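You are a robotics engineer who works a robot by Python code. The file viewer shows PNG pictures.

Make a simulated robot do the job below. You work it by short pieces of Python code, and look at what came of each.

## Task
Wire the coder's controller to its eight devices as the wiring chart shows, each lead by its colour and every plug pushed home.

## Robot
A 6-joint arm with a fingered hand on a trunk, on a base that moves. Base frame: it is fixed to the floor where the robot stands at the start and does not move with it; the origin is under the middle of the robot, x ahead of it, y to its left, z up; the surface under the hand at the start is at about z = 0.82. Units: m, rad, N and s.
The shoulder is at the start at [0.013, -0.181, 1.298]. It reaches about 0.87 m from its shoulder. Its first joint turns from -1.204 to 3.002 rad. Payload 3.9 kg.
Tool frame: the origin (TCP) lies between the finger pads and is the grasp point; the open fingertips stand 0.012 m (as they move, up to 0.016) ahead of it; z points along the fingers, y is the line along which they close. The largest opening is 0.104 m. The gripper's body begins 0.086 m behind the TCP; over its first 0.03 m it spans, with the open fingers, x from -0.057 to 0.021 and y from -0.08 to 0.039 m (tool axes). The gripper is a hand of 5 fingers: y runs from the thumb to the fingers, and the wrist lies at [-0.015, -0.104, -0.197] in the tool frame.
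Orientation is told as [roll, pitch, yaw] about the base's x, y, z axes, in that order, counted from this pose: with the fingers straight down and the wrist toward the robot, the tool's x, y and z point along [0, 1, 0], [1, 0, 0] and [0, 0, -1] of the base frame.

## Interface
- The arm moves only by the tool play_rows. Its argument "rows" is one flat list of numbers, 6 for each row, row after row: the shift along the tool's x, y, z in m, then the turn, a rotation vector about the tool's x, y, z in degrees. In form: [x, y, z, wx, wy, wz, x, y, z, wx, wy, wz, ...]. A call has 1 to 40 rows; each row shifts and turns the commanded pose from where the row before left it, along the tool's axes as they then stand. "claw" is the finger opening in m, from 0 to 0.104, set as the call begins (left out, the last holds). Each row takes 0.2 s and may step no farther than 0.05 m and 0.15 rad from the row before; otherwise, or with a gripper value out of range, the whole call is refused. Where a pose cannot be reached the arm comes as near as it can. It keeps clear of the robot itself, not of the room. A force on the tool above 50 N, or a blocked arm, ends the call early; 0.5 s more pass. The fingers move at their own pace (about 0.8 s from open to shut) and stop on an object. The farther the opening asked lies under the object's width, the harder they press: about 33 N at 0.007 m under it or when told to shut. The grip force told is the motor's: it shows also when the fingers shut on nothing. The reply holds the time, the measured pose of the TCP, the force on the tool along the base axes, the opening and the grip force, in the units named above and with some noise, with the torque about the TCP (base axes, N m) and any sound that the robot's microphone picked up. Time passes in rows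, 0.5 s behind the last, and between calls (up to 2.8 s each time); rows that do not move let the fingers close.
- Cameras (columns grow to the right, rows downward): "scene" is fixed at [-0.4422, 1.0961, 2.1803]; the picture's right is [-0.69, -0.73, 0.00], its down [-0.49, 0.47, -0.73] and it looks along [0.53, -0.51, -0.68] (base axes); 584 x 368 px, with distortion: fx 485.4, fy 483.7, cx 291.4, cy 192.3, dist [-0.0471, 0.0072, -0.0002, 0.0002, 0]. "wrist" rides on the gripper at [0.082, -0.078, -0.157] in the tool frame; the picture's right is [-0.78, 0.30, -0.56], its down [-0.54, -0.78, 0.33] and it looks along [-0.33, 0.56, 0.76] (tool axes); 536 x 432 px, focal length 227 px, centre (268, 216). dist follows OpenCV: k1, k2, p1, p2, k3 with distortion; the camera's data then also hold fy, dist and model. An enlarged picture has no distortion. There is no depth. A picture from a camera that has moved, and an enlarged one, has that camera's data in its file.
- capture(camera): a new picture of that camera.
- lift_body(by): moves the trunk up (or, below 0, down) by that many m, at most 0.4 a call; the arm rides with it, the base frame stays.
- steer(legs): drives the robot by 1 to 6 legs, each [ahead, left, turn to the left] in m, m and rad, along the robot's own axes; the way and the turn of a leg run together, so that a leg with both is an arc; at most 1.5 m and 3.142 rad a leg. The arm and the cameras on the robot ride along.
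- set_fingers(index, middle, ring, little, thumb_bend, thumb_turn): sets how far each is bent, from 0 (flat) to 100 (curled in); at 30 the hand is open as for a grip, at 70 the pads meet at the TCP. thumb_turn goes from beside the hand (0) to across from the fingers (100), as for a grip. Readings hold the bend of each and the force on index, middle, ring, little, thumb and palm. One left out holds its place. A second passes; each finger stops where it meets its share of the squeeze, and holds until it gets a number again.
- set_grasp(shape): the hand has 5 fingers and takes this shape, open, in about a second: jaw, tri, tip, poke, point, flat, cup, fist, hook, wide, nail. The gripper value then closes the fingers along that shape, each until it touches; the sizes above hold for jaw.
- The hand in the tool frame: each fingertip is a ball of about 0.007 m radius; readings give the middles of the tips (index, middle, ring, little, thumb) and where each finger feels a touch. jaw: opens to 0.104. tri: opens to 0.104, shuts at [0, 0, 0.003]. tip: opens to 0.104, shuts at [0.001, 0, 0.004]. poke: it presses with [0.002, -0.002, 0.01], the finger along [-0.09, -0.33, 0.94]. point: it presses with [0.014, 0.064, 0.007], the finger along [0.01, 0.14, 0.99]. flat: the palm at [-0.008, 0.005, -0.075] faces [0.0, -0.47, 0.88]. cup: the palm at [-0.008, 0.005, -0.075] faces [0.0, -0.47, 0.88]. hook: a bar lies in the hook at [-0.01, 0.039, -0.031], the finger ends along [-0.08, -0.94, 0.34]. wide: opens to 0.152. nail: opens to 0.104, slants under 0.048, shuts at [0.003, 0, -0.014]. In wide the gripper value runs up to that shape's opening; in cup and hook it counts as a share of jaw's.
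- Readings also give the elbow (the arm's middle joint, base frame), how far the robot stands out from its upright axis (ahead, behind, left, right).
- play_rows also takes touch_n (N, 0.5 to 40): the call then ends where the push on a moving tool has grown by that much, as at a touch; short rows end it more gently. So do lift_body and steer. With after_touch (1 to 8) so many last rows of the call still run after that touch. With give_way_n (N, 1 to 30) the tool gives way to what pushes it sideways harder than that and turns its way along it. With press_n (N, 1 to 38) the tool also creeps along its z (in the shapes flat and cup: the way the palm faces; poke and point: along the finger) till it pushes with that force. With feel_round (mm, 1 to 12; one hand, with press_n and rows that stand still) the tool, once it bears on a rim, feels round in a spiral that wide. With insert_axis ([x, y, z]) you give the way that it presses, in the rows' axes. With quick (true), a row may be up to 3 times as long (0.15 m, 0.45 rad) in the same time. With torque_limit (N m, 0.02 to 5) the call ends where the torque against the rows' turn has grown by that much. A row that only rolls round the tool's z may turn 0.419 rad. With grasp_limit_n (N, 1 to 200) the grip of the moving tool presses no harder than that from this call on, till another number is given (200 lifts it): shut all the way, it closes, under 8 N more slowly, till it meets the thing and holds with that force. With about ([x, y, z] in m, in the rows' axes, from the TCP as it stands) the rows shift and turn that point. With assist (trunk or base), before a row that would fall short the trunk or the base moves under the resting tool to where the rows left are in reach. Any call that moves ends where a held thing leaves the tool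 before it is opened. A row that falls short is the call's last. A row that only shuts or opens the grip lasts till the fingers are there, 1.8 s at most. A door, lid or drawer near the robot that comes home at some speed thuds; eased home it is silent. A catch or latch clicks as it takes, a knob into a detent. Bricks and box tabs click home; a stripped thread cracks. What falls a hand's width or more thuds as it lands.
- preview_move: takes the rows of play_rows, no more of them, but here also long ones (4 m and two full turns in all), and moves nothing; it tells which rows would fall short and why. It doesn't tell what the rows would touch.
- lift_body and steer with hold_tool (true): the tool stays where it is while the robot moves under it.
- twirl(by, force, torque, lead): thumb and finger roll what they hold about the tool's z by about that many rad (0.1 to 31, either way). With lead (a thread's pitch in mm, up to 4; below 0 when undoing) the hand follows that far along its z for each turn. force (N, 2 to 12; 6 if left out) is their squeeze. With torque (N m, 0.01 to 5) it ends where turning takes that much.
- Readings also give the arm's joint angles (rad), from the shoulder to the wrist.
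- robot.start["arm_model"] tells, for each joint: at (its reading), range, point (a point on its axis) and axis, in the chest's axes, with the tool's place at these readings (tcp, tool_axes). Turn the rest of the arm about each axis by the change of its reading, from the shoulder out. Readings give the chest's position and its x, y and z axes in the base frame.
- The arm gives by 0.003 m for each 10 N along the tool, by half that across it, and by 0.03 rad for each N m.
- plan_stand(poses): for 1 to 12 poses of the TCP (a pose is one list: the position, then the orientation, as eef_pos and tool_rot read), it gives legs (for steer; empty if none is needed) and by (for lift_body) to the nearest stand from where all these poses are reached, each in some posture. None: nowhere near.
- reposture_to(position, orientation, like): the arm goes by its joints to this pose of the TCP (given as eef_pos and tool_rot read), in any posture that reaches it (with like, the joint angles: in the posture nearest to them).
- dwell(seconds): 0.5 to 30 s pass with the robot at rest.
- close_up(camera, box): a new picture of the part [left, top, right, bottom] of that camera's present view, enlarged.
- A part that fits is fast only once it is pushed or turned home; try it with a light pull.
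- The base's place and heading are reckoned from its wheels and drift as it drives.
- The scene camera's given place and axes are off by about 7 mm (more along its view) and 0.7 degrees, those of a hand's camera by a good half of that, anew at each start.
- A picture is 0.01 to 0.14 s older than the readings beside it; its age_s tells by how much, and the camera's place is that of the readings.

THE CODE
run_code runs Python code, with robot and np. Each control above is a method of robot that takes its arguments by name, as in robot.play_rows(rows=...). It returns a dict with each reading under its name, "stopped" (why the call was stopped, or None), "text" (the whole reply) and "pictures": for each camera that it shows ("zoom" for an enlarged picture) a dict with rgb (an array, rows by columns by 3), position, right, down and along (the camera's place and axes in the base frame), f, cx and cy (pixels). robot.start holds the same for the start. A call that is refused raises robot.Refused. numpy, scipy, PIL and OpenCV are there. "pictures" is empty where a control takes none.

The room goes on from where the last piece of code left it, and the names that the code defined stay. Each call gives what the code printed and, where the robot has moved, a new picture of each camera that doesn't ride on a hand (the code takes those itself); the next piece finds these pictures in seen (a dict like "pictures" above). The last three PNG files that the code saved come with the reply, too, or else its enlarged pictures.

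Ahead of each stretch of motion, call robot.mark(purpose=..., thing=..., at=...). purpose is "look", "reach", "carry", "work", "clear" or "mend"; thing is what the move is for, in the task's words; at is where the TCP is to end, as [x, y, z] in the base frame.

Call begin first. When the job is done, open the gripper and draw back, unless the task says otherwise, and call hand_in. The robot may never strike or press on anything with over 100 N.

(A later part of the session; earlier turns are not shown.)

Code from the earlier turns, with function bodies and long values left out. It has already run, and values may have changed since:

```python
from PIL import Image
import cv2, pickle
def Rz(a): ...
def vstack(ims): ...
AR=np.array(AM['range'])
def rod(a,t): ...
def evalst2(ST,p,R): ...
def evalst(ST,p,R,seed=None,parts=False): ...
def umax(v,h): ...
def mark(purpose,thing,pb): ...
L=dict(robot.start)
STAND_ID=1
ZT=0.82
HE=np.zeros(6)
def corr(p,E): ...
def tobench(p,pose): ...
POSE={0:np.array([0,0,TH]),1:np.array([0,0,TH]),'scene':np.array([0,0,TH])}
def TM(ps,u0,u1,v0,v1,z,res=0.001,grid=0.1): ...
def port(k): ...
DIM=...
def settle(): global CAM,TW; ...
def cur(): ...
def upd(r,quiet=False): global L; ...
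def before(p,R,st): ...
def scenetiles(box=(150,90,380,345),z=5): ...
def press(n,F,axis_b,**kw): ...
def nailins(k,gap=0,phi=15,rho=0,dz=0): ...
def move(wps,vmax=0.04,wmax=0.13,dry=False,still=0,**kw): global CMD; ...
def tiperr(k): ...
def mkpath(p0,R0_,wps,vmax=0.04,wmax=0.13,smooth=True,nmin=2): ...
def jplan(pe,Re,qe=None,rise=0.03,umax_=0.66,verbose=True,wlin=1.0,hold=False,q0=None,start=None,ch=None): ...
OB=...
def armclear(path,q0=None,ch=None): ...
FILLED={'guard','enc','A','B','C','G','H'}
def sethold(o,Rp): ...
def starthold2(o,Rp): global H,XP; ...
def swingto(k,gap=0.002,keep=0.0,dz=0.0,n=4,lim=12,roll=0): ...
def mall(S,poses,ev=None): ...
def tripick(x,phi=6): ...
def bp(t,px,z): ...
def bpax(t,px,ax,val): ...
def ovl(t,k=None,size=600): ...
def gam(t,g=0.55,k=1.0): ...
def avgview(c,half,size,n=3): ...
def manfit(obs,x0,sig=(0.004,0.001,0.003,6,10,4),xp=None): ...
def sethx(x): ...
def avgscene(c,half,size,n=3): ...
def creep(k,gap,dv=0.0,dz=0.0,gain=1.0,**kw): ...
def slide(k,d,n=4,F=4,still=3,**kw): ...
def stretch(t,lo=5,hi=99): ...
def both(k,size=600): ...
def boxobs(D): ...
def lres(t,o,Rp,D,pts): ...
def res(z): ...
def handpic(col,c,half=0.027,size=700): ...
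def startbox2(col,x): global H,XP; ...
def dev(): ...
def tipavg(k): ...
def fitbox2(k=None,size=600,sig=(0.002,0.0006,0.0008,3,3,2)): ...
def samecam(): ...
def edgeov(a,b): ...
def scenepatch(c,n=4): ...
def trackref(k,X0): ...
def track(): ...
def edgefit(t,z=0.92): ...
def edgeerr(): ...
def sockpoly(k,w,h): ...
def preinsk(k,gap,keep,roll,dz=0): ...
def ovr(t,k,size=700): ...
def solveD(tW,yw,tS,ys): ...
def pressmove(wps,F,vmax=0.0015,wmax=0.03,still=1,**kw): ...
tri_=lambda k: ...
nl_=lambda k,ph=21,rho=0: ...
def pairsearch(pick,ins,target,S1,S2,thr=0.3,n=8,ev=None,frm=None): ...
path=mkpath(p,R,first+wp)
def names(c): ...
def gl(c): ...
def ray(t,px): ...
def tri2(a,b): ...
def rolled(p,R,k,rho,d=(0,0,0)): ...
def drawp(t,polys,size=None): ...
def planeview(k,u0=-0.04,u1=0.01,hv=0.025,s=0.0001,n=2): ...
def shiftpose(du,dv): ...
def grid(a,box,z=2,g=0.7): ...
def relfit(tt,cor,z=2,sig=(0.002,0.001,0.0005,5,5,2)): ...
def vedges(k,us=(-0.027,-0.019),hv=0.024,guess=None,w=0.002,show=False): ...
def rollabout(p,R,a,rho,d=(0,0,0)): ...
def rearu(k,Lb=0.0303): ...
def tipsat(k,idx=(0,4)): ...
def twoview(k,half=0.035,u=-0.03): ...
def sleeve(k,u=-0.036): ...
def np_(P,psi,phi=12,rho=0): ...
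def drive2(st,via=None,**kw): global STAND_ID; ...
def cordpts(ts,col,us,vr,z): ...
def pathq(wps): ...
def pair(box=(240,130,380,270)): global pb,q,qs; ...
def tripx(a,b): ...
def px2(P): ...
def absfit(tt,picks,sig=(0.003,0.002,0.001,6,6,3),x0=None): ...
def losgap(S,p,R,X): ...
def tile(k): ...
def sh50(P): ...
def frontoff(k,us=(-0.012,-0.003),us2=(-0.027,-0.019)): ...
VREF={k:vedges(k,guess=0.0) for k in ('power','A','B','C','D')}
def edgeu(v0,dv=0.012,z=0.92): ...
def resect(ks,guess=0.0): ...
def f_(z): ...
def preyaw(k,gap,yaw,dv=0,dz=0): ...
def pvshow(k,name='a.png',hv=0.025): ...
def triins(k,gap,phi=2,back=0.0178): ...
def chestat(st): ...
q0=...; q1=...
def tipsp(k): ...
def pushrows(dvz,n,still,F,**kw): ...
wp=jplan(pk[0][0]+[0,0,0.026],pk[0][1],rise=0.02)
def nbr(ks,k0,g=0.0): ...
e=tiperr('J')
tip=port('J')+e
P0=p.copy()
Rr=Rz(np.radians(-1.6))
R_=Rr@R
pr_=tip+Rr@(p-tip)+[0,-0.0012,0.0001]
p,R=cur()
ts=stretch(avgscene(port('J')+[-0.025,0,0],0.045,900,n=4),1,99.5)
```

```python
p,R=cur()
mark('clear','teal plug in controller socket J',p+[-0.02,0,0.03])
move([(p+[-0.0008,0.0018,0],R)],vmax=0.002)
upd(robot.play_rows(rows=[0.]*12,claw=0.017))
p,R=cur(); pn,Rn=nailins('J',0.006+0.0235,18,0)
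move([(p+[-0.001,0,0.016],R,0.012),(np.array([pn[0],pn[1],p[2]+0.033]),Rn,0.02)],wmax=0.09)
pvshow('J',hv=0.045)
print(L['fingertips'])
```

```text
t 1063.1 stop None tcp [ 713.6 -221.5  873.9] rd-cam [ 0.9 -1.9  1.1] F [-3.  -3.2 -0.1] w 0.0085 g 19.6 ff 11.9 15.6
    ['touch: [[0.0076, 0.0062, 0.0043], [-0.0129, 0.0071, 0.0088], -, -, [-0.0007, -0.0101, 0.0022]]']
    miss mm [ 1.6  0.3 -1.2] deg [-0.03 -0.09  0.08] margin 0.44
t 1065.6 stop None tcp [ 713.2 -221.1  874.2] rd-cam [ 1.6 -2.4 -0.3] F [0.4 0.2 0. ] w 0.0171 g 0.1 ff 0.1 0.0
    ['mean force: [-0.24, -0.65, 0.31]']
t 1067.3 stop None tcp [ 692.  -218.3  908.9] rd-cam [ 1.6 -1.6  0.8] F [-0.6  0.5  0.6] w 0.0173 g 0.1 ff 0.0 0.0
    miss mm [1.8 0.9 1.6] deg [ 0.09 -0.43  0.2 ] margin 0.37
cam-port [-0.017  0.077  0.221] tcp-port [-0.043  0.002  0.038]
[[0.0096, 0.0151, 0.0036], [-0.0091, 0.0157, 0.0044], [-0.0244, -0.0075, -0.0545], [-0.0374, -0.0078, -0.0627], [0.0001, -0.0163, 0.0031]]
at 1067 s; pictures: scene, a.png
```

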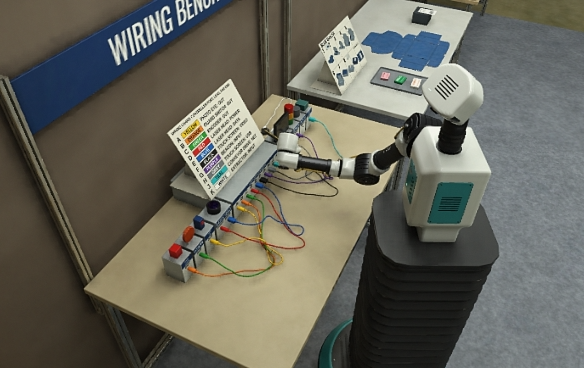

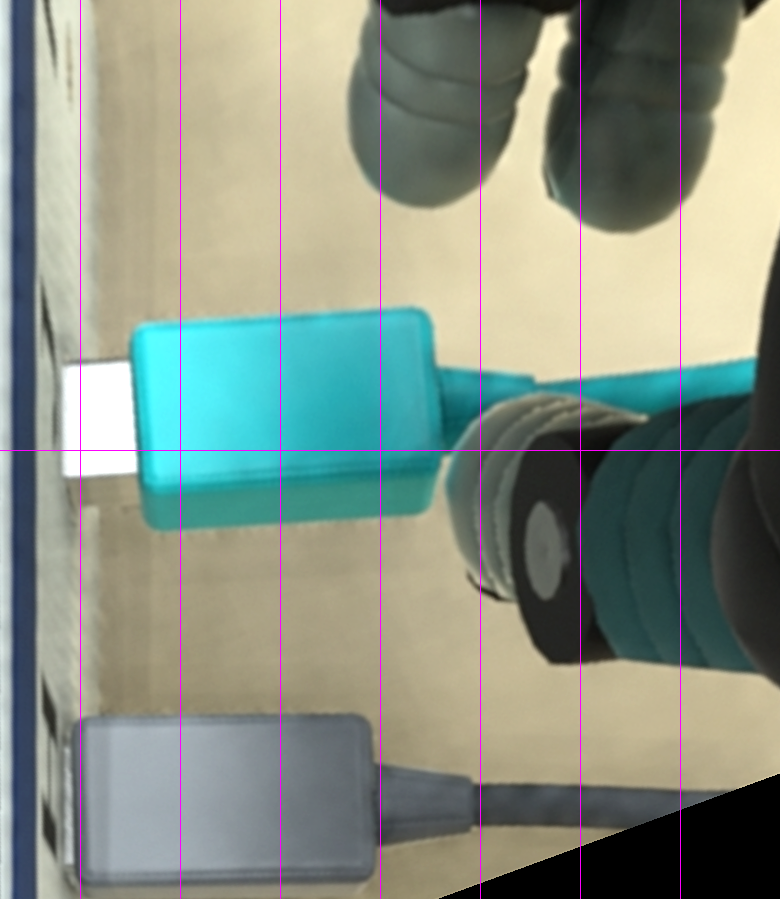

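```python
pn,Rn=nailins('J',0.0052+0.0235,18,12); pn=pn+[0,-0.0052,0]
move([(pn+[0,0,0.034],Rn,0.005),(pn+[0,0,0.015],Rn,0.008),(pn,Rn),(pn+[0.01,0,0],Rn)],dry=True)
mark('reach','teal plug in controller socket J',pn)
upd(robot.set_grasp(shape='nail'))
move([(pn+[0,0,0.036],Rn,0.005),(pn+[0,0,0.016],Rn,0.008)],claw=0.0125,wmax=0.05)
tipsp('J'); pvshow('J',hv=0.045)
```

```text
path n 9 margin 0.40 err 0.0000 elbow z 1.045 maxdq 0.07 qend [ 0.33  0.5   1.21 -0.04 -1.45  2.  ]
every row is in reach
t 1068.2 stop None tcp [ 691.9 -218.5  908.6] rd-cam [ 1.7 -1.7  0.8] F [-0.8 -0.2  0.2] w 0.0982 g 0.1 ff 0.0 0.1
t 1070.5 stop None tcp [ 690.7 -221.1  871.9] rd-cam [ 1.9 -2.5  1.4] F [-0.3  0.4  0.5] w 0.0128 g 0.0 ff 0.0 0.0
    miss mm [-0.2  0.2 -1.4] deg [ 0.    0.23 -0.05] margin 0.40
   tips [[-46.0, -18.2, 12.4], [-45.7, 9.1, 19.0]]
cam-port [-0.016  0.035  0.195] tcp-port [-0.044 -0.001  0.001]
at 1071 s; pictures: scene, a.png
```

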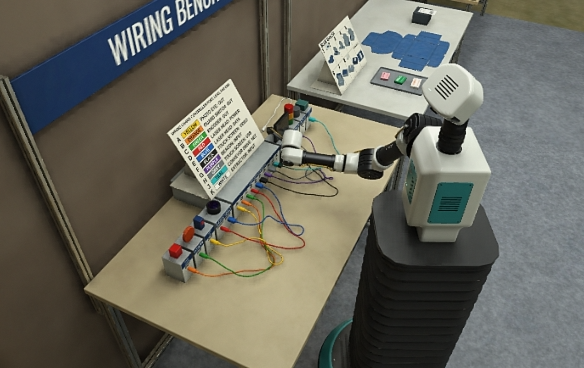

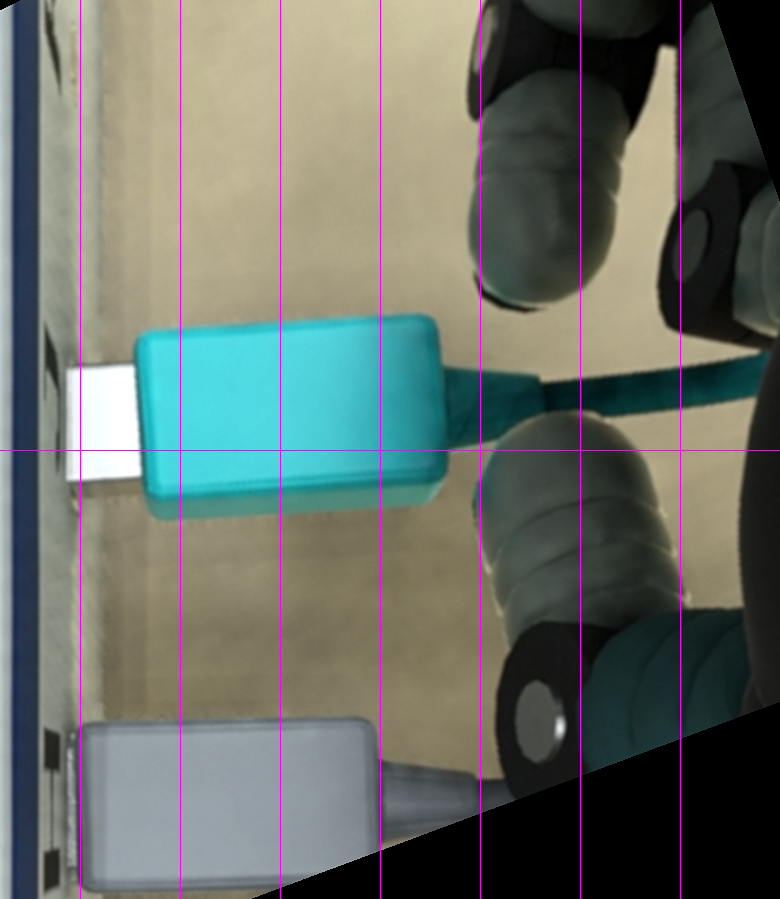

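```python
p,R=cur()
r=move([(p+[0,0.0003,-0.0152],R)],vmax=0.005,touch_n=3.5); T=tipsp('J')
if not r['stopped']:
    p,R=cur(); mark('work','teal plug in controller socket J',p+[0.008,0.002,0])
    move([(p+[0.001,0.0018,0],R)],vmax=0.0008,claw=0.0,grasp_limit_n=10); tipsp('J')
pvshow('J',hv=0.045)
```

```text
t 1071.9 stop None tcp [ 691.7 -222.7  857. ] rd-cam [ 1.5 -0.4  0.3] F [-0.5  0.5  1.4] w 0.0129 g 0.1 ff 0.0 0.0
    miss mm [ 1.  -1.9  0.3] deg [-0.11 -0.03  0.12] margin 0.49
   tips [[-45.0, -19.8, -2.5], [-44.8, 7.5, 4.0]]
t 1073.9 stop None tcp [ 691.6 -219.5  858.2] rd-cam [ 0.5 -2.3 -0.5] F [-3.  -0.5  0.4] w 0.0012 g 9.6 ff 8.6 7.4
    ['touch: [[0.0067, 0.0027, -0.0089], -, -, -, [0.0062, -0.0058, -0.0103]]']
    miss mm [-1.1  1.4  1.2] deg [ 0.02 -0.    0.  ] margin 0.53
   tips [[-43.8, -8.2, 0.6], [-45.6, 6.3, 4.3]]
cam-port [-0.015  0.037  0.181] tcp-port [-0.043  0.    -0.012]
at 1074 s; pictures: scene, a.png
```

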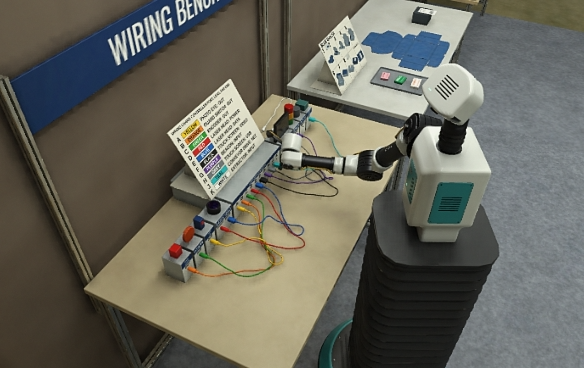

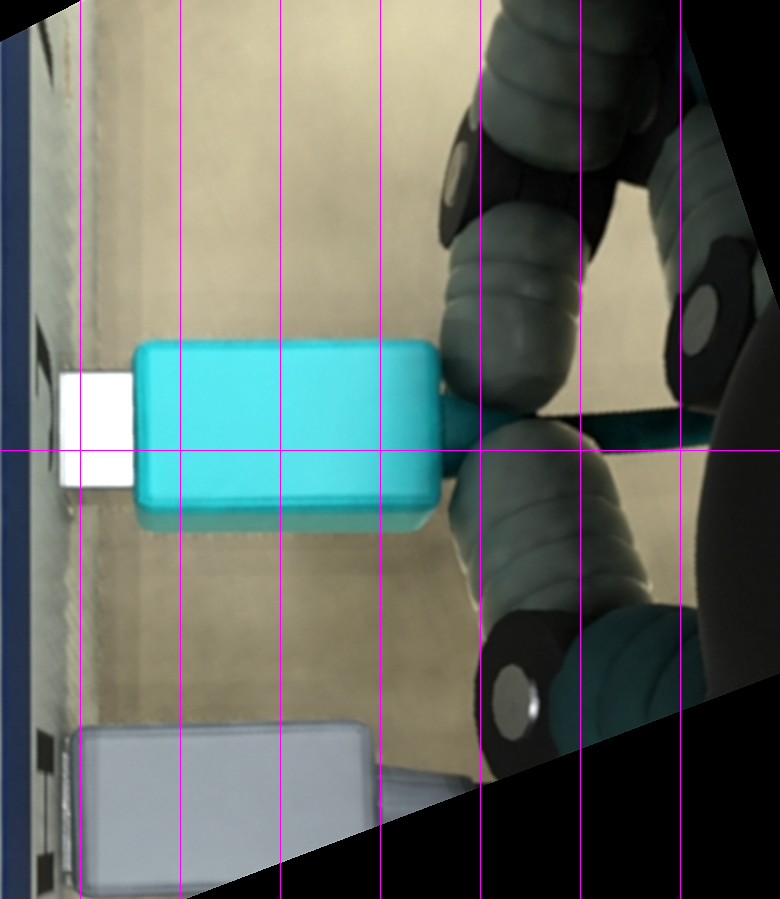

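```python
p0=cur()[0]
r=pushrows((0.0003,0.0002),3,1,13,claw=0.0,grasp_limit_n=24); d=cur()[0]-p0; print((d*1000).round(1))
if abs(d[2])<0.004:
    r=pushrows((0.0006,0.0008),4,4,26); d=cur()[0]-p0; print((d*1000).round(1))
pvshow('J',hv=0.045)
```

```text
t 1075.1 stop None tcp [ 694.8 -219.3  856.9] rd-cam [-0.4 -3.3 -1.2] F [-10.4  -0.8   0.6] w 0.0 g 24.0 ff 22.6 19.7
    ['touch: [[0.0063, 0.0035, -0.0082], -, -, -, [0.0062, -0.0047, -0.0088]]']
[ 3.2  0.2 -1.2]
t 1076.9 stop None tcp [ 695.  -221.8  855.8] rd-cam [ 1.9 -2.5  0.4] F [-26.9  -1.3   1.8] w 0.0 g 24.4 ff 36.1 20.3
    ['mean force: [-23.43, -11.31, 0.98]', 'touch: [[0.0063, 0.0034, -0.0089], -, -, -, [0.0055, -0.0051, -0.0091]]']
[ 3.3 -2.3 -2.4]
cam-port [-0.009  0.035  0.179] tcp-port [-0.04  -0.002 -0.015]
at 1077 s; pictures: scene, a.png
```

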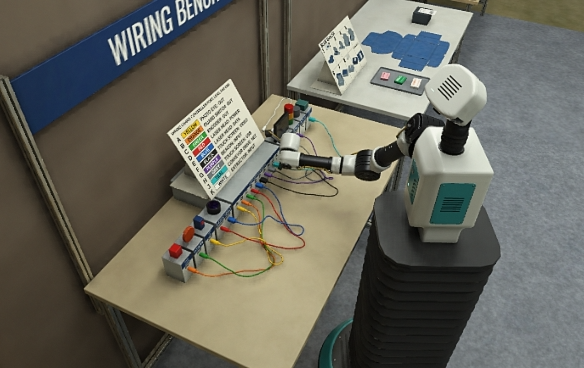

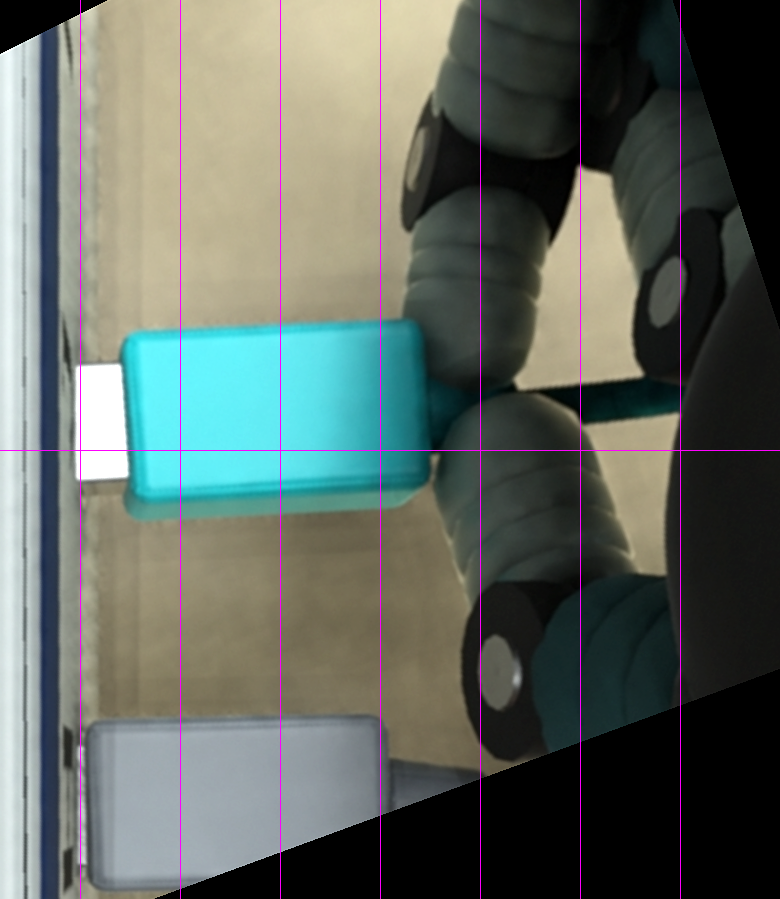

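```python
r=pushrows((0.0018,0.0013),4,4,28); d=cur()[0]-p0; print((d*1000).round(1))
pvshow('J',hv=0.045)
```

```text
t 1078.8 stop None tcp [ 700.1 -220.1  857.9] rd-cam [ 1.6 -0.8  0.1] F [-26.6  -1.4   1.2] w 0.0 g 24.3 ff 39.7 21.3
    ['mean force: [-21.78, -11.19, 1.32]', 'touch: [[0.0064, 0.0034, -0.0081], -, -, -, [0.005, -0.005, -0.0086]]', 'heard: snap']
[ 8.5 -0.5 -0.3]
cam-port [-0.004  0.036  0.181] tcp-port [-0.035 -0.    -0.013]
at 1079 s; pictures: scene, a.png
```

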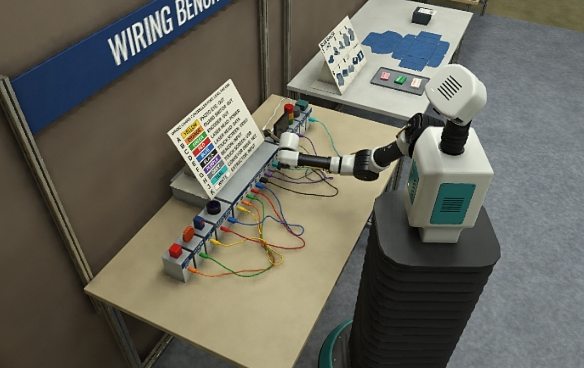

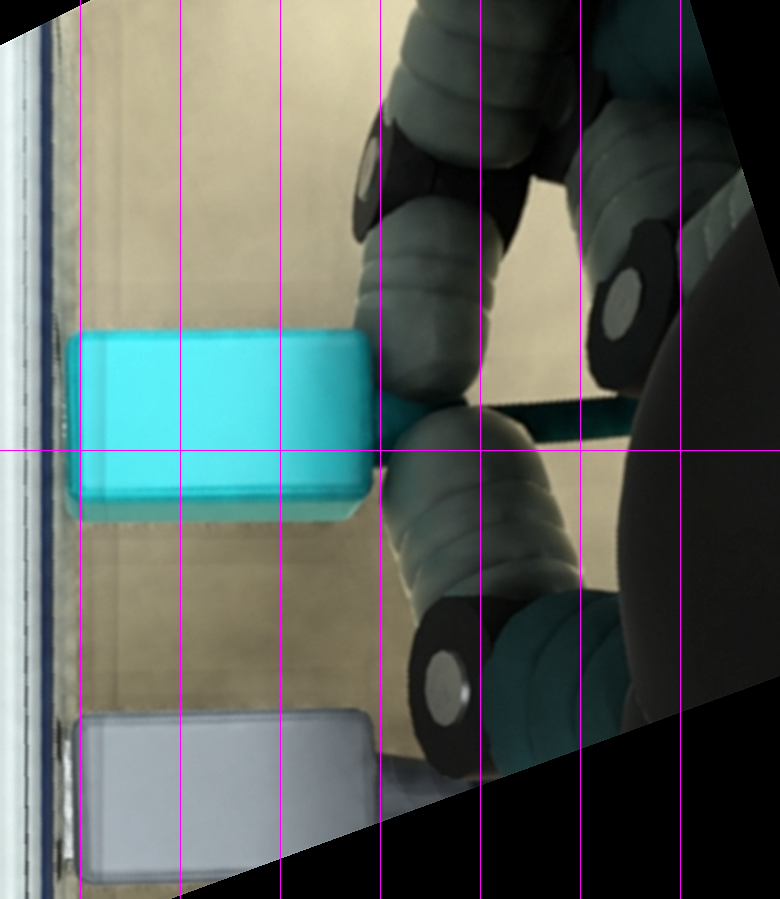

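```python
r=press(9,3,[-1,0,0]); print(((cur()[0]-p0)*1000).round(1))
pvshow('J','b.png',hv=0.045)
p,R=cur(); mark('clear','teal lead at controller socket J',p+[-0.03,0,0.07])
upd(robot.play_rows(rows=[0.]*6,claw=0.010))
p,R=cur()
move([(p+[-0.002,-0.001,0.02],R,0.012),(p+[-0.03,-0.005,0.07],R,0.03)])
pvshow('J',hv=0.045); FILLED.add('J')
q=robot.close_up(camera='scene',box=[245,90,405,215])['pictures']['zoom']; Image.fromarray(q['rgb']).resize((1168,912)).save('c.png')
```

```text
t 1080.9 stop None tcp [ 696.6 -216.4  858.9] rd-cam [ 1.3 -2.5 -0.7] F [ 1.4 -1.6 -2.5] w 0.0 g 23.8 ff 26.2 20.5
    ['mean force: [0.48, -1.67, -1.08]', 'touch: [[0.0056, 0.0019, -0.0094], -, -, -, [0.006, -0.004, -0.0101]]']
[4.9 3.1 0.7]
cam-port [-0.009  0.04   0.182] tcp-port [-0.038  0.003 -0.012]
t 1082.0 stop None tcp [ 697.3 -215.5  860. ] rd-cam [ 0.6 -2.9  0.1] F [0.4 0.6 0.4] w 0.0118 g 0.1 ff 0.0 0.0
    ['mean force: [0.55, 0.02, -0.82]']
t 1084.2 stop None tcp [ 664.5 -221.3  928.7] rd-cam [ 2.  -1.8  0.1] F [1.  0.6 0.2] w 0.0117 g 0.0 ff 0.0 0.0
    miss mm [-2.7 -0.8 -1.3] deg [-0.05  0.12 -0.04] margin 0.29
cam-port [-0.042  0.035  0.252] tcp-port [-0.07  -0.002  0.058]
at 1084 s; pictures: scene, b.png, a.png, c.png
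```

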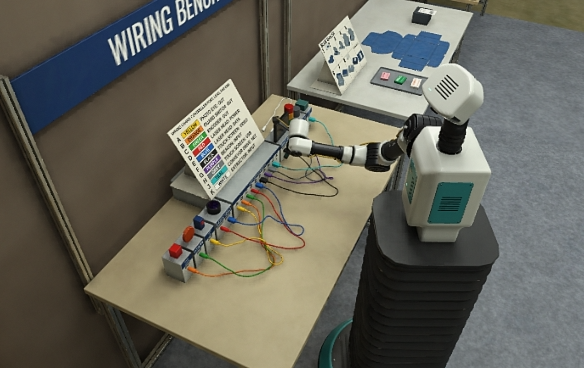

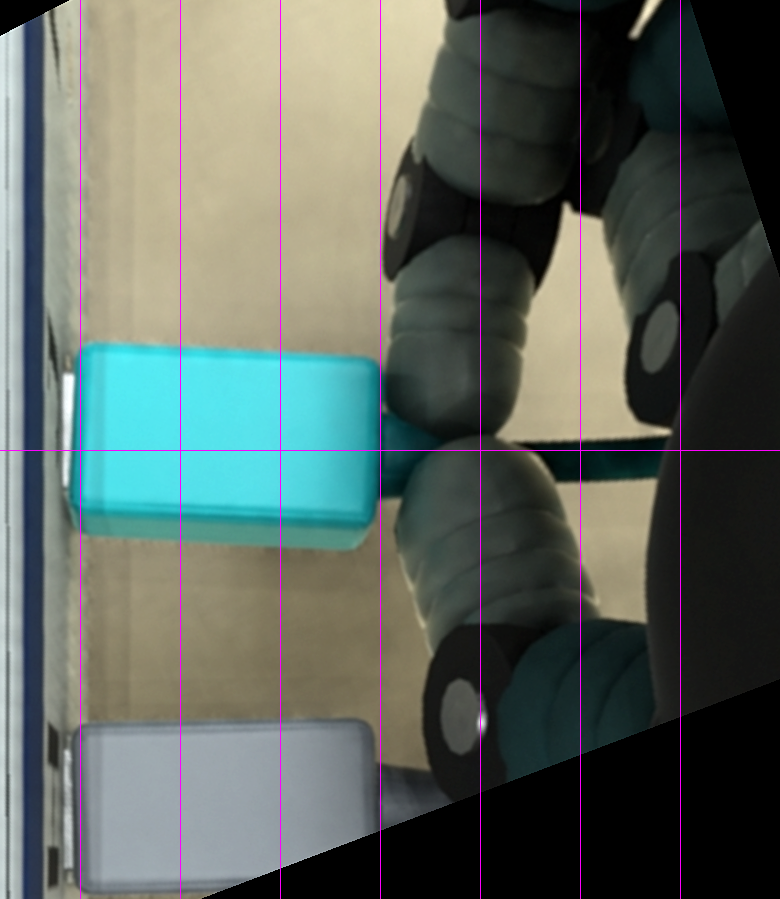

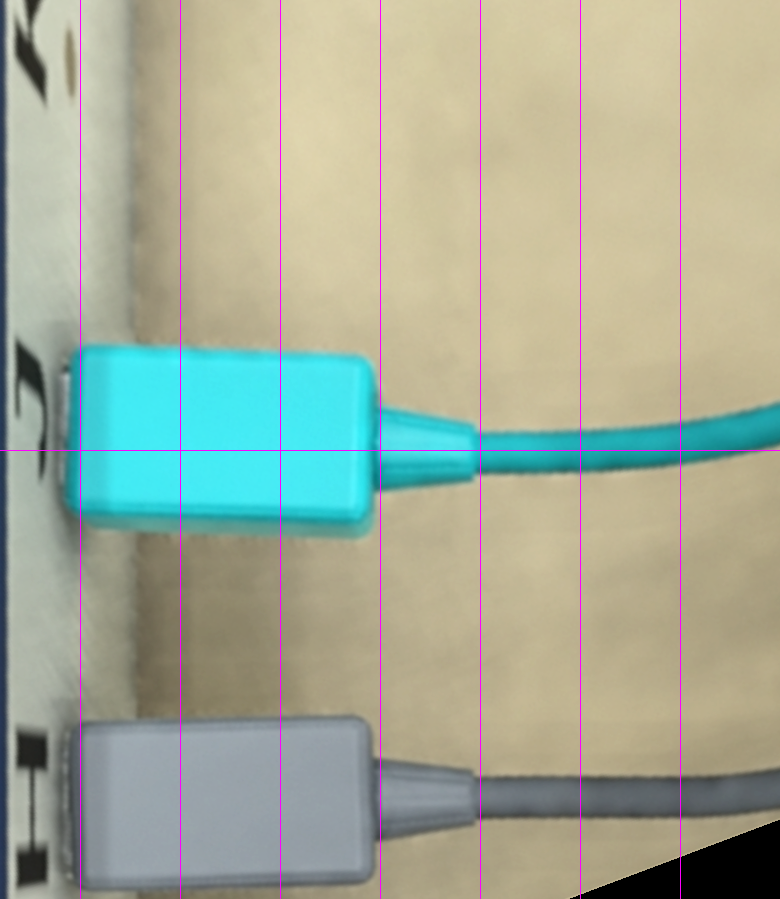

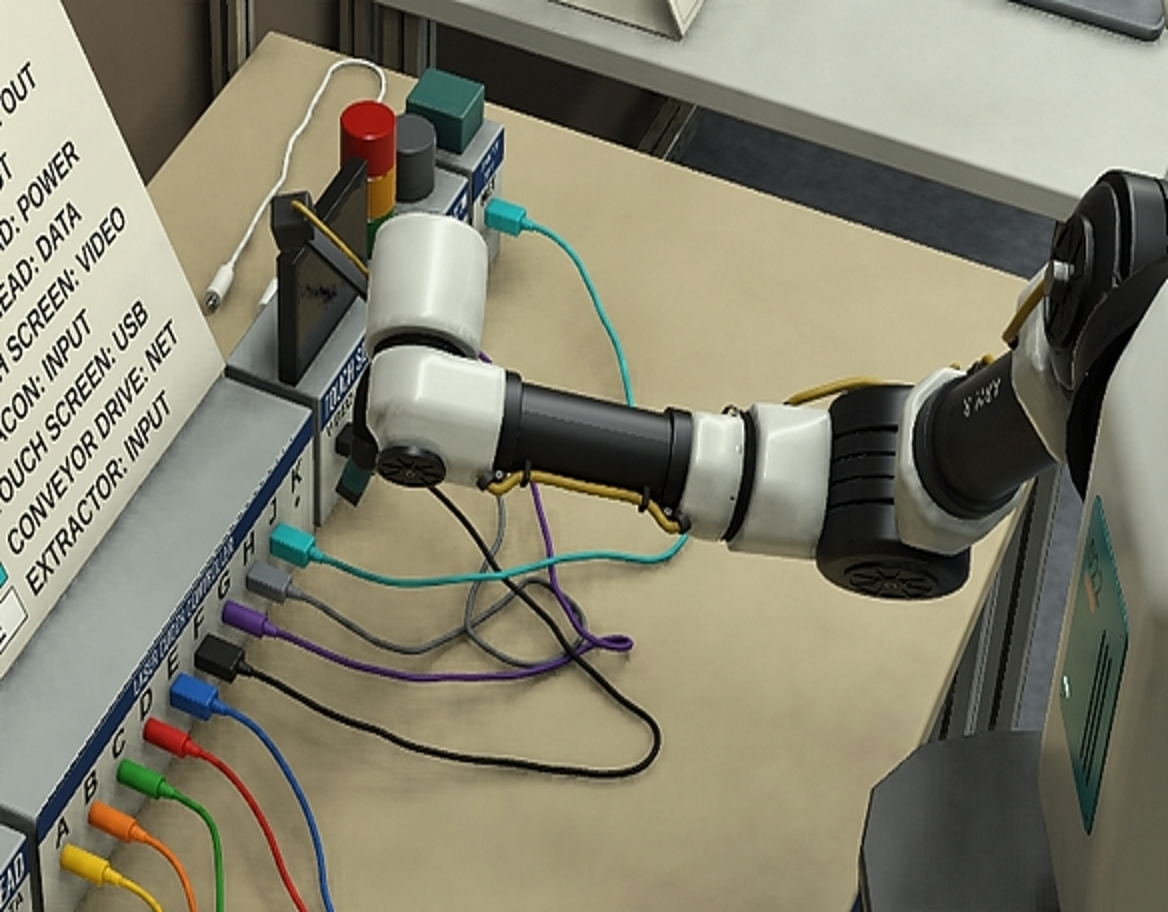

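```python
SN=scenetiles(box=(260,88,345,150),z=6)
TM(SN,0.76,1.05,-0.83,-0.40,ZT+0.002,res=0.0004,grid=0.05).save('a.png')
print(DIM['white'],DIM['purple'])
```

```text
{'kind': 'round', 'w': 0.0137, 'h': 0.0137, 'Lb': 0.03, 'tw': 0.0054, 'th': 0.0054, 'Lt': 0.0095} {'kind': 'round', 'w': 0.0137, 'h': 0.0137, 'Lb': 0.03, 'tw': 0.0054, 'th': 0.0054, 'Lt': 0.0095}
at 1084 s; pictures: a.png
```

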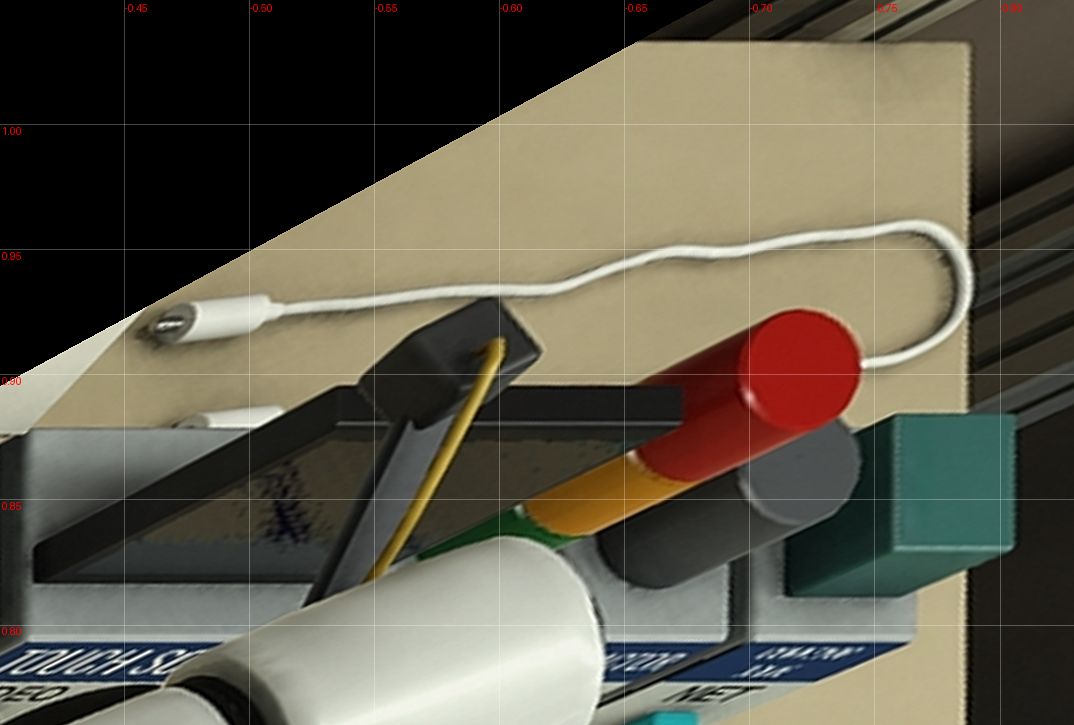

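```python
S=np.array([[umax(v,h),v,h,l] for h in (30,40,50,60,70,80) for v in np.arange(-0.70,-0.36,0.02) for l in (0.02,-0.04,-0.10,-0.15,-0.2)])
for psi,phi,rho in ((95,12,0),(95,5,-5),(80,15,-5),(95,20,-8)):
    pc=np_([0.903,-0.73,0.828],psi,phi,rho); ps=[pc,(pc[0]+[0,0,0.04],pc[1])]
    m=mall(S,ps,evalst2); o=np.argsort(-m)[:6]; print(psi,phi,rho)
    for i in o: print('   ',S[i].round(3),m[i].round(2))
    for l in (0.02,-0.04,-0.10): 
        k=np.where(np.abs(S[:,3]-l)<1e-6)[0]; i=k[m[k].argmax()]; print('    best at lift',l,S[i].round(3),m[i].round(2))
```

```text
95 12 0
    [ 0.041 -0.54  50.    -0.2  ] -0.02
    [ 0.021 -0.58  60.    -0.2  ] -0.05
    [ 0.041 -0.54  60.    -0.15 ] -0.08
    [ 0.046 -0.52  60.    -0.15 ] -0.09
    [-0.002 -0.7   70.    -0.2  ] -0.09
    [ 0.046 -0.48  60.    -0.2  ] -0.11
    best at lift 0.02 [-0.002 -0.7   30.     0.02 ] -1.0
    best at lift -0.04 [-0.002 -0.7   30.    -0.04 ] -1.0
    best at lift -0.1 [-0.002 -0.7   30.    -0.1  ] -1.0
95 5 -5
    [ 0.03 -0.56 50.   -0.2 ] 0.15
    [ 0.041 -0.54  50.    -0.15 ] 0.14
    [ 0.041 -0.54  50.    -0.2  ] 0.14
    [ 0.021 -0.58  50.    -0.2  ] 0.11
    [ 0.042 -0.52  50.    -0.15 ] 0.11
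    [ 0.042 -0.52  50.    -0.2  ] 0.1
    best at lift 0.02 [-0.002 -0.7   30.     0.02 ] -1.0
    best at lift -0.04 [-0.002 -0.7   30.    -0.04 ] -1.0
    best at lift -0.1 [ 0.03 -0.56 60.   -0.1 ] 0.02
80 15 -5
    [ 0.041 -0.54  40.    -0.2  ] 0.25
    [ 0.021 -0.58  50.    -0.2  ] 0.21
    [ 0.041 -0.52  40.    -0.2  ] 0.21
    [-0.002 -0.7   60.    -0.2  ] 0.19
    [ 0.03 -0.56 50.   -0.2 ] 0.19
    [ 0.041 -0.54  50.    -0.15 ] 0.19
    best at lift 0.02 [-0.002 -0.7   30.     0.02 ] -1.0
    best at lift -0.04 [ 0.054 -0.52  70.    -0.04 ] -0.03
    best at lift -0.1 [ 0.041 -0.54  50.    -0.1  ] 0.12
95 20 -8
    [-0.002 -0.7   60.    -0.2  ] 0.08
    [ 0.041 -0.54  50.    -0.2  ] 0.08
    [ 0.03 -0.56 50.   -0.2 ] 0.06
    [-0.002 -0.68  60.    -0.2  ] 0.06
    [ 0.042 -0.52  50.    -0.2  ] 0.04
    [ 0.003 -0.64  60.    -0.2  ] 0.03
    best at lift 0.02 [-0.002 -0.7   30.     0.02 ] -1.0
    best at lift -0.04 [-0.002 -0.7   30.    -0.04 ] -1.0
    best at lift -0.1 [-0.002 -0.7   30.    -0.1  ] -1.0
at 1084 s; pictures: none, as the robot has not moved
```

```python
S=np.array([[umax(v,h),v,h,l] for h in (30,35,40,45,50) for v in np.arange(-0.58,-0.44,0.01) for l in (-0.12,-0.16,-0.2,-0.24)])
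for P_,psi,phi,rho in (([0.902,-0.725,0.828],80,12,-4),([0.902,-0.725,0.828],75,15,-4),([0.898,-0.70,0.828],80,15,-4),([0.902,-0.725,0.828],70,20,-4)):
    pc=np_(P_,psi,phi,rho); ps=[pc,(pc[0]+[0,0,0.04],pc[1])]
    m=mall(S,ps,evalst2); o=np.argsort(-m)[:4]; print(P_,psi,phi,rho)
    for i in o: 
        mm,Q_,W_=evalst2([S[i]],*pc); al,Q_,W_=evalst([S[i]],*pc,seed=Q_,parts=True); print('   ',S[i].round(3),m[i].round(2),al[0].round(2),W_[0,2].round(2),W_[0,4].round(2))
    for l in (-0.12,-0.16): 
        k=np.where(np.abs(S[:,3]-l)<1e-6)[0]; i=k[m[k].argmax()]; print('    best at lift',l,S[i].round(3),m[i].round(2))
print(L['stands out'])
```

```text
[0.902, -0.725, 0.828] 80 12 -4
    [ 0.041 -0.54  45.    -0.2  ] 0.28 [1.81 1.35 0.52 2.27 1.01 2.51 0.38 0.28 1.23] [ 0.47 -0.75  0.96] [ 0.78 -0.76  1.  ]
    [ 0.041 -0.54  40.    -0.24 ] 0.28 [2.05 1.21 0.44 2.43 0.92 2.62 0.28 0.28 1.21] [ 0.47 -0.73  0.94] [ 0.78 -0.76  1.  ]
    [ 0.041 -0.53  40.    -0.24 ] 0.27 [2.06 1.23 0.43 2.41 0.92 2.63 0.28 0.27 1.22] [ 0.47 -0.72  0.94] [ 0.78 -0.76  1.  ]
    [ 0.041 -0.53  45.    -0.2  ] 0.26 [1.8  1.37 0.51 2.24 1.02 2.53 0.39 0.26 1.24] [ 0.46 -0.74  0.96] [ 0.78 -0.76  1.  ]
    best at lift -0.12 [ 0.041 -0.54  50.    -0.12 ] 0.19
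    best at lift -0.16 [ 0.041 -0.54  45.    -0.16 ] 0.24
[0.902, -0.725, 0.828] 75 15 -4
    [ 0.041 -0.54  45.    -0.2  ] 0.3 [1.76 1.36 0.56 2.28 1.02 2.37 0.36 0.31 1.22] [ 0.46 -0.75  0.96] [ 0.77 -0.76  0.99]
    [ 0.035 -0.55  45.    -0.2  ] 0.29 [1.83 1.32 0.51 2.33 1.02 2.4  0.37 0.29 1.2 ] [ 0.46 -0.75  0.96] [ 0.77 -0.76  0.99]
    [ 0.041 -0.54  40.    -0.2  ] 0.29 [1.98 1.2  0.42 2.43 1.02 2.49 0.38 0.29 1.14] [ 0.46 -0.73  0.96] [ 0.77 -0.76  0.99]
    [ 0.041 -0.53  45.    -0.2  ] 0.28 [1.75 1.38 0.55 2.26 1.03 2.38 0.37 0.29 1.24] [ 0.46 -0.75  0.96] [ 0.77 -0.76  0.99]
    best at lift -0.12 [ 0.041 -0.54  50.    -0.12 ] 0.22
    best at lift -0.16 [ 0.041 -0.54  45.    -0.16 ] 0.28
[0.898, -0.7, 0.828] 80 15 -4
    [ 0.041 -0.54  45.    -0.2  ] 0.33 [1.76 1.34 0.6  2.25 1.01 2.43 0.34 0.33 1.2 ] [ 0.46 -0.75  0.95] [ 0.77 -0.74  0.99]
    [ 0.041 -0.54  40.    -0.2  ] 0.33 [1.97 1.18 0.47 2.39 1.   2.55 0.36 0.33 1.12] [ 0.46 -0.72  0.96] [ 0.77 -0.74  0.99]
    [ 0.035 -0.55  45.    -0.2  ] 0.32 [1.83 1.3  0.54 2.29 1.01 2.46 0.35 0.32 1.18] [ 0.46 -0.74  0.95] [ 0.77 -0.74  0.99]
    [ 0.041 -0.53  40.    -0.2  ] 0.31 [1.96 1.2  0.46 2.37 1.   2.57 0.36 0.31 1.13] [ 0.46 -0.72  0.96] [ 0.77 -0.74  0.99]
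    best at lift -0.12 [ 0.041 -0.54  50.    -0.12 ] 0.25
    best at lift -0.16 [ 0.041 -0.54  45.    -0.16 ] 0.31
[0.902, -0.725, 0.828] 70 20 -4
    [ 0.041 -0.53  40.    -0.2  ] 0.33 [1.9  1.23 0.49 2.38 1.05 2.35 0.34 0.33 1.14] [ 0.45 -0.74  0.95] [ 0.77 -0.76  0.99]
    [ 0.041 -0.54  40.    -0.2  ] 0.33 [1.91 1.21 0.49 2.41 1.04 2.33 0.33 0.35 1.12] [ 0.45 -0.74  0.95] [ 0.77 -0.76  0.99]
    [ 0.035 -0.55  45.    -0.2  ] 0.33 [1.75 1.34 0.57 2.31 1.05 2.23 0.33 0.33 1.2 ] [ 0.45 -0.76  0.95] [ 0.77 -0.76  0.99]
    [ 0.03 -0.56 45.   -0.2 ] 0.32 [1.82 1.31 0.52 2.35 1.06 2.26 0.34 0.32 1.18] [ 0.45 -0.76  0.95] [ 0.77 -0.76  0.99]
    best at lift -0.12 [ 0.041 -0.54  50.    -0.12 ] 0.25
    best at lift -0.16 [ 0.041 -0.54  45.    -0.16 ] 0.32
[0.45, 0.326, 0.287, 0.59]
at 1084 s; pictures: none, as the robot has not moved
```

```python
stW=[0.041,-0.54,45,-0.16]; stW2=[0.041,-0.54,45,0.02]
for u,v in ((0.6,-0.69),(0.5,-0.68),(0.42,-0.68),(0.35,-0.67),(0.32,-0.62)):
    for z in (0.835,0.93,1.02):
        print(u,v,z,[float(mall([stW2],[np_([u,v,z],psi,12,0)],evalst2)[0].round(2)) for psi in (-10,10,30,50,70)])
ins=[nailins('extr',0.0,24),nailins('extr',0.05,24),nailins('extr',0.0,20)]
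pkw=[np_([0.57,-0.68,0.828],psi,21) for psi in (-10,20)]
lay=[np_([0.33,-0.66,0.835],20,12)]
for h in (25,30,35,40,45):
    vs=np.arange(-0.42,-0.1,0.03); S_=np.array([[umax(v,h),v,h,0.02] for v in vs]); print(h,'ins',mall(S_,ins,evalst2).round(2)); print('   pk ',mall(S_,pkw,evalst2).round(2)); print('   lay',mall(S_,lay,evalst2).round(2))
print(vs.round(2)); print(OB)
```

```text
0.6 -0.69 0.835 [0.08, 0.26, 0.49, 0.68, 0.52]
0.6 -0.69 0.93 [-1.0, -1.0, 0.23, -1.0, -1.0]
0.6 -0.69 1.02 [-1.0, -0.02, -1.0, -1.0, -1.0]
0.5 -0.68 0.835 [-1.0, 0.19, 0.33, 0.47, 0.34]
0.5 -0.68 0.93 [-1.0, -1.0, 0.13, -0.15, -1.0]
0.5 -0.68 1.02 [-1.0, -1.0, -1.0, -1.0, -1.0]
0.42 -0.68 0.835 [-1.0, -0.08, 0.03, 0.26, 0.22]
0.42 -0.68 0.93 [-1.0, -1.0, 0.1, 0.04, -1.0]
0.42 -0.68 1.02 [-1.0, -1.0, -1.0, -1.0, -1.0]
0.35 -0.67 0.835 [-0.3, -0.3, -0.19, 0.04, 0.14]
0.35 -0.67 0.93 [-1.0, -0.3, -0.26, 0.0, -1.0]
0.35 -0.67 1.02 [-1.0, -1.0, -1.0, -1.0, -1.0]
0.32 -0.62 0.835 [-0.3, -1.0, -1.0, -0.14, 0.02]
0.32 -0.62 0.93 [-1.0, -1.0, -1.0, -1.0, -1.0]
0.32 -0.62 1.02 [-1.0, -1.0, -1.0, -1.0, -1.0]
25 ins [-0.07 -0.03  0.02  0.1   0.18  0.28  0.37  0.47  0.55  0.6   0.55]
   pk  [0.16 0.28 0.4  0.46 0.51 0.56 0.61 0.6  0.55 0.49 0.42]
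   lay [-0.04  0.2   0.27  0.18  0.08 -1.   -1.   -1.   -1.   -1.   -1.  ]
30 ins [-0.    0.06  0.13  0.22  0.32  0.43  0.52  0.55  0.6   0.64  0.58]
   pk  [0.32 0.37 0.4  0.44 0.5  0.47 0.44 0.4  0.37 0.34 0.31]
   lay [ 0.09  0.27  0.18  0.08 -1.   -1.   -1.   -1.   -1.   -1.   -1.  ]
35 ins [0.1  0.18 0.27 0.38 0.43 0.45 0.49 0.53 0.59 0.58 0.53]
   pk  [0.3  0.34 0.39 0.37 0.33 0.27 0.17 0.09 0.06 0.08 0.14]
   lay [ 0.21  0.19  0.09 -1.   -1.   -1.   -1.   -1.   -1.   -1.   -1.  ]
40 ins [0.23 0.33 0.35 0.36 0.39 0.43 0.48 0.46 0.4  0.35 0.3 ]
   pk  [ 0.29  0.31  0.24  0.18  0.03 -1.   -1.   -1.   -1.   -1.   -1.  ]
   lay [ 0.19  0.1   0.   -1.   -1.   -1.   -1.   -1.   -1.   -1.   -1.  ]
45 ins [ 0.28  0.29  0.3   0.33  0.38  0.37  0.29  0.2   0.1  -1.   -1.  ]
   pk  [ 0.18  0.11  0.02 -1.   -1.   -1.   -1.   -1.   -1.   -1.   -1.  ]
   lay [ 0.12  0.02 -1.   -1.   -1.   -1.   -1.   -1.   -1.   -1.   -1.  ]
[-0.42 -0.39 -0.36 -0.33 -0.3  -0.27 -0.24 -0.21 -0.18 -0.15 -0.12]
[([0.735, -0.63, 0.82], [0.83, 0.44, 0.922]), ([0.755, -0.415, 0.92], [0.771, -0.296, 1.011]), ([0.752, -0.478, 0.92], [0.797, -0.434, 1.012]), ([0.749, -0.548, 0.92], [0.795, -0.504, 0.962]), ([0.755, -0.62, 0.92], [0.81, -0.57, 0.955]), ([0.75, 0.14, 0.92], [0.81, 0.2, 0.953]), ([0.75, 0.25, 0.92], [0.81, 0.43, 0.983]), ([np.float64(0.805), -0.3, 0.82], [1.05, 0.14, np.float64(0.9400000000000001)]), ([np.float64(0.8161), -0.3, 0.82], [1.05, 0.14, np.float64(0.9600000000000001)]), ([np.float64(0.8272), -0.3, 0.82], [1.05, 0.14, np.float64(0.9800000000000001)]), ([np.float64(0.8383), -0.3, 0.82], [1.05, 0.14, np.float64(1.0)]), ([np.float64(0.8494), -0.3, 0.82], [1.05, 0.14, np.float64(1.02)]), ([np.float64(0.8605), -0.3, 0.82], [1.05, 0.14, np.float64(1.04)]), ([np.float64(0.8716), -0.3, 0.82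], [1.05, 0.14, np.float64(1.06)]), ([np.float64(0.8827), -0.3, 0.82], [1.05, 0.14, np.float64(1.08)]), ([np.float64(0.8938), -0.3, 0.82], [1.05, 0.14, np.float64(1.1)]), ([np.float64(0.9049), -0.3, 0.82], [1.05, 0.14, np.float64(1.12)]), ([np.float64(0.9160000000000001), -0.3, 0.82], [1.05, 0.14, np.float64(1.1400000000000001)]), ([np.float64(0.9271000000000001), -0.3, 0.82], [1.05, 0.14, np.float64(1.1600000000000001)]), ([np.float64(0.9382000000000001), -0.3, 0.82], [1.05, 0.14, np.float64(1.1800000000000002)]), ([np.float64(0.9493000000000001), -0.3, 0.82], [1.05, 0.14, np.float64(1.2000000000000002)])]
at 1084 s; pictures: none, as the robot has not moved
```

```python
pX,RX=np_([0.79,-0.72,1.08],70,15,-4); pm,Rm=before(pX,RX,stW2); print(pm,mall([stW2],[(pX,RX)],evalst2))
wp=jplan(pm,Rm,rise=0.02); move(wp,dry=True); armclear(mkpath(*cur(),wp))
pc,Rc_=np_([0.899,-0.705,0.828],78,15,-4)
q0=evalst2([stW],pX-[0,0,0.18],RX)[1][0]; q1=evalst2([stW],pc,Rc_)[1][0]; print(q0.round(2),q1.round(2))
path=mkpath(pX-[0,0,0.18],RX,[(pc+[0,0,0.03],Rc_),(pc,Rc_)]); armclear(path,q0,chestat(stW))
for u,psi,phi,rho in ((0.39,50,12,0),(0.39,40,25,-5),(0.39,30,35,-5),(0.37,50,25,-5),(0.37,60,12,0)):
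    pl,Rl=np_([u,-0.68,0.835],psi,phi,rho); m,ql,_=evalst2([stW2],pl,Rl); al,_,_=evalst([stW2],pl,Rl,seed=ql,parts=True); print(u,psi,phi,rho,al.round(2),ql.round(2))
pl,Rl=np_([0.39,-0.68,0.835],45,20,-5); ql=evalst2([stW2],pl,Rl)[1][0]
wp2=jplan(pl,Rl,qe=ql,q0=q1,start=(pc+[0,0,0.18],Rc_),ch=chestat(stW2),rise=0.0); armclear(wp2,q1,chestat(stW2))
```

```text
[ 0.696 -0.339  1.065] [-1.]
Traceback (most recent call last):
  File "code562", line 2, in <module>
    wp=jplan(pm,Rm,rise=0.02); move(wp,dry=True); armclear(mkpath(*cur(),wp))
  File "code79", line 10, in jplan
    qe=min(sols,key=lambda s_:np.linalg.norm(s_[1]-q0)-2*min(s_[0],0.3))[1]
       ~~~^^^^^^^^^^^^^^^^^^^^^^^^^^^^^^^^^^^^^^^^^^^^^^^^^^^^^^^^^^^^^^
ValueError: min() iterable argument is empty
at 1084 s; pictures: none, as the robot has not moved
```

```python
for u in (0.79,0.84,0.88):
  for z in (0.88,0.90):
    print(u,z,[(rho,float(mall([stW],[np_([u,-0.72,z],72,15,rho)],evalst2)[0].round(2))) for rho in (-4,-12,-20,-28)])
pc,Rc_=np_([0.899,-0.705,0.828],78,15,-4); m,q1,_=evalst2([stW],pc,Rc_); q1=q1[0]; print(m,q1.round(2),AR.round(2))
for u,psi,phi,rho in ((0.39,50,12,0),(0.39,40,25,-5),(0.39,30,35,-5),(0.37,50,25,-5),(0.37,60,12,0)):
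    pl,Rl=np_([u,-0.68,0.835],psi,phi,rho); m,ql,_=evalst2([stW2],pl,Rl); al,_,_=evalst([stW2],pl,Rl,seed=ql,parts=True); print(u,psi,phi,rho,al.round(2),ql.round(2))
pl,Rl=np_([0.39,-0.68,0.835],45,20,-5); ql=evalst2([stW2],pl,Rl)[1][0]
wp2=jplan(pl,Rl,qe=ql,q0=q1,start=(pc+[0,0,0.18],Rc_),ch=chestat(stW2),rise=0.0); armclear(wp2,q1,chestat(stW2))
```

```text
0.79 0.88 [(-4, -1.0), (-12, -1.0), (-20, -1.0), (-28, -1.0)]
0.79 0.9 [(-4, -1.0), (-12, -1.0), (-20, -1.0), (-28, -1.0)]
0.84 0.88 [(-4, 0.08), (-12, -1.0), (-20, -1.0), (-28, -1.0)]
0.84 0.9 [(-4, -0.15), (-12, -1.0), (-20, -1.0), (-28, -1.0)]
0.88 0.88 [(-4, 0.36), (-12, 0.38), (-20, 0.38), (-28, 0.4)]
0.88 0.9 [(-4, 0.33), (-12, 0.33), (-20, 0.32), (-28, 0.33)]
[0.313] [ 0.6   0.89  0.    0.86  0.57 -0.91  0.58] [[-1.15  2.97]
 [-0.4   2.57]
 [ 0.    0.  ]
 [ 0.03  2.51]
 [-2.86  2.86]
 [-2.01  2.01]
 [-3.    3.  ]]
0.39 50 12 0 [[0.31 0.52 0.35 2.24 0.82 1.15 0.96 0.78 0.17]] [[-0.84  0.11  0.    2.17 -0.62 -1.19  1.85]]
0.39 40 25 -5 [[0.29 0.42 0.46 1.94 0.97 0.76 0.99 0.72 0.1 ]] [[-0.87  0.02  0.    2.05 -0.92 -1.04  2.25]]
0.39 30 35 -5 [[0.3  0.38 0.55 1.77 0.98 0.43 0.97 0.72 0.04]] [[-0.85 -0.03  0.    1.97 -1.09 -1.02  2.57]]
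0.37 50 25 -5 [[0.17 0.45 0.46 1.89 1.15 0.75 1.13 0.57 0.26]] [[-0.98  0.05  0.    2.05 -0.98 -0.86  2.26]]
0.37 60 12 0 [[0.21 0.52 0.33 2.21 0.99 1.23 1.09 0.73 0.28]] [[-0.95  0.11  0.    2.18 -0.65 -1.02  1.77]]
jplan qe [-0.86  0.04  2.08 -0.85 -1.06  2.09] min sv 0.056 flips 0 elbow 1.06 col 0.08 max tilt 21
[[0.9, -0.704, 0.993], [0.818, -0.7, 0.963], [0.73, -0.694, 0.936], [0.647, -0.692, 0.906], [0.561, -0.686, 0.876], [0.477, -0.683, 0.85], [0.392, -0.679, 0.82]]
   arm clearance 0.122 ('wrist', array([ 0.678, -0.682,  1.089]))
at 1084 s; pictures: none, as the robot has not moved
```

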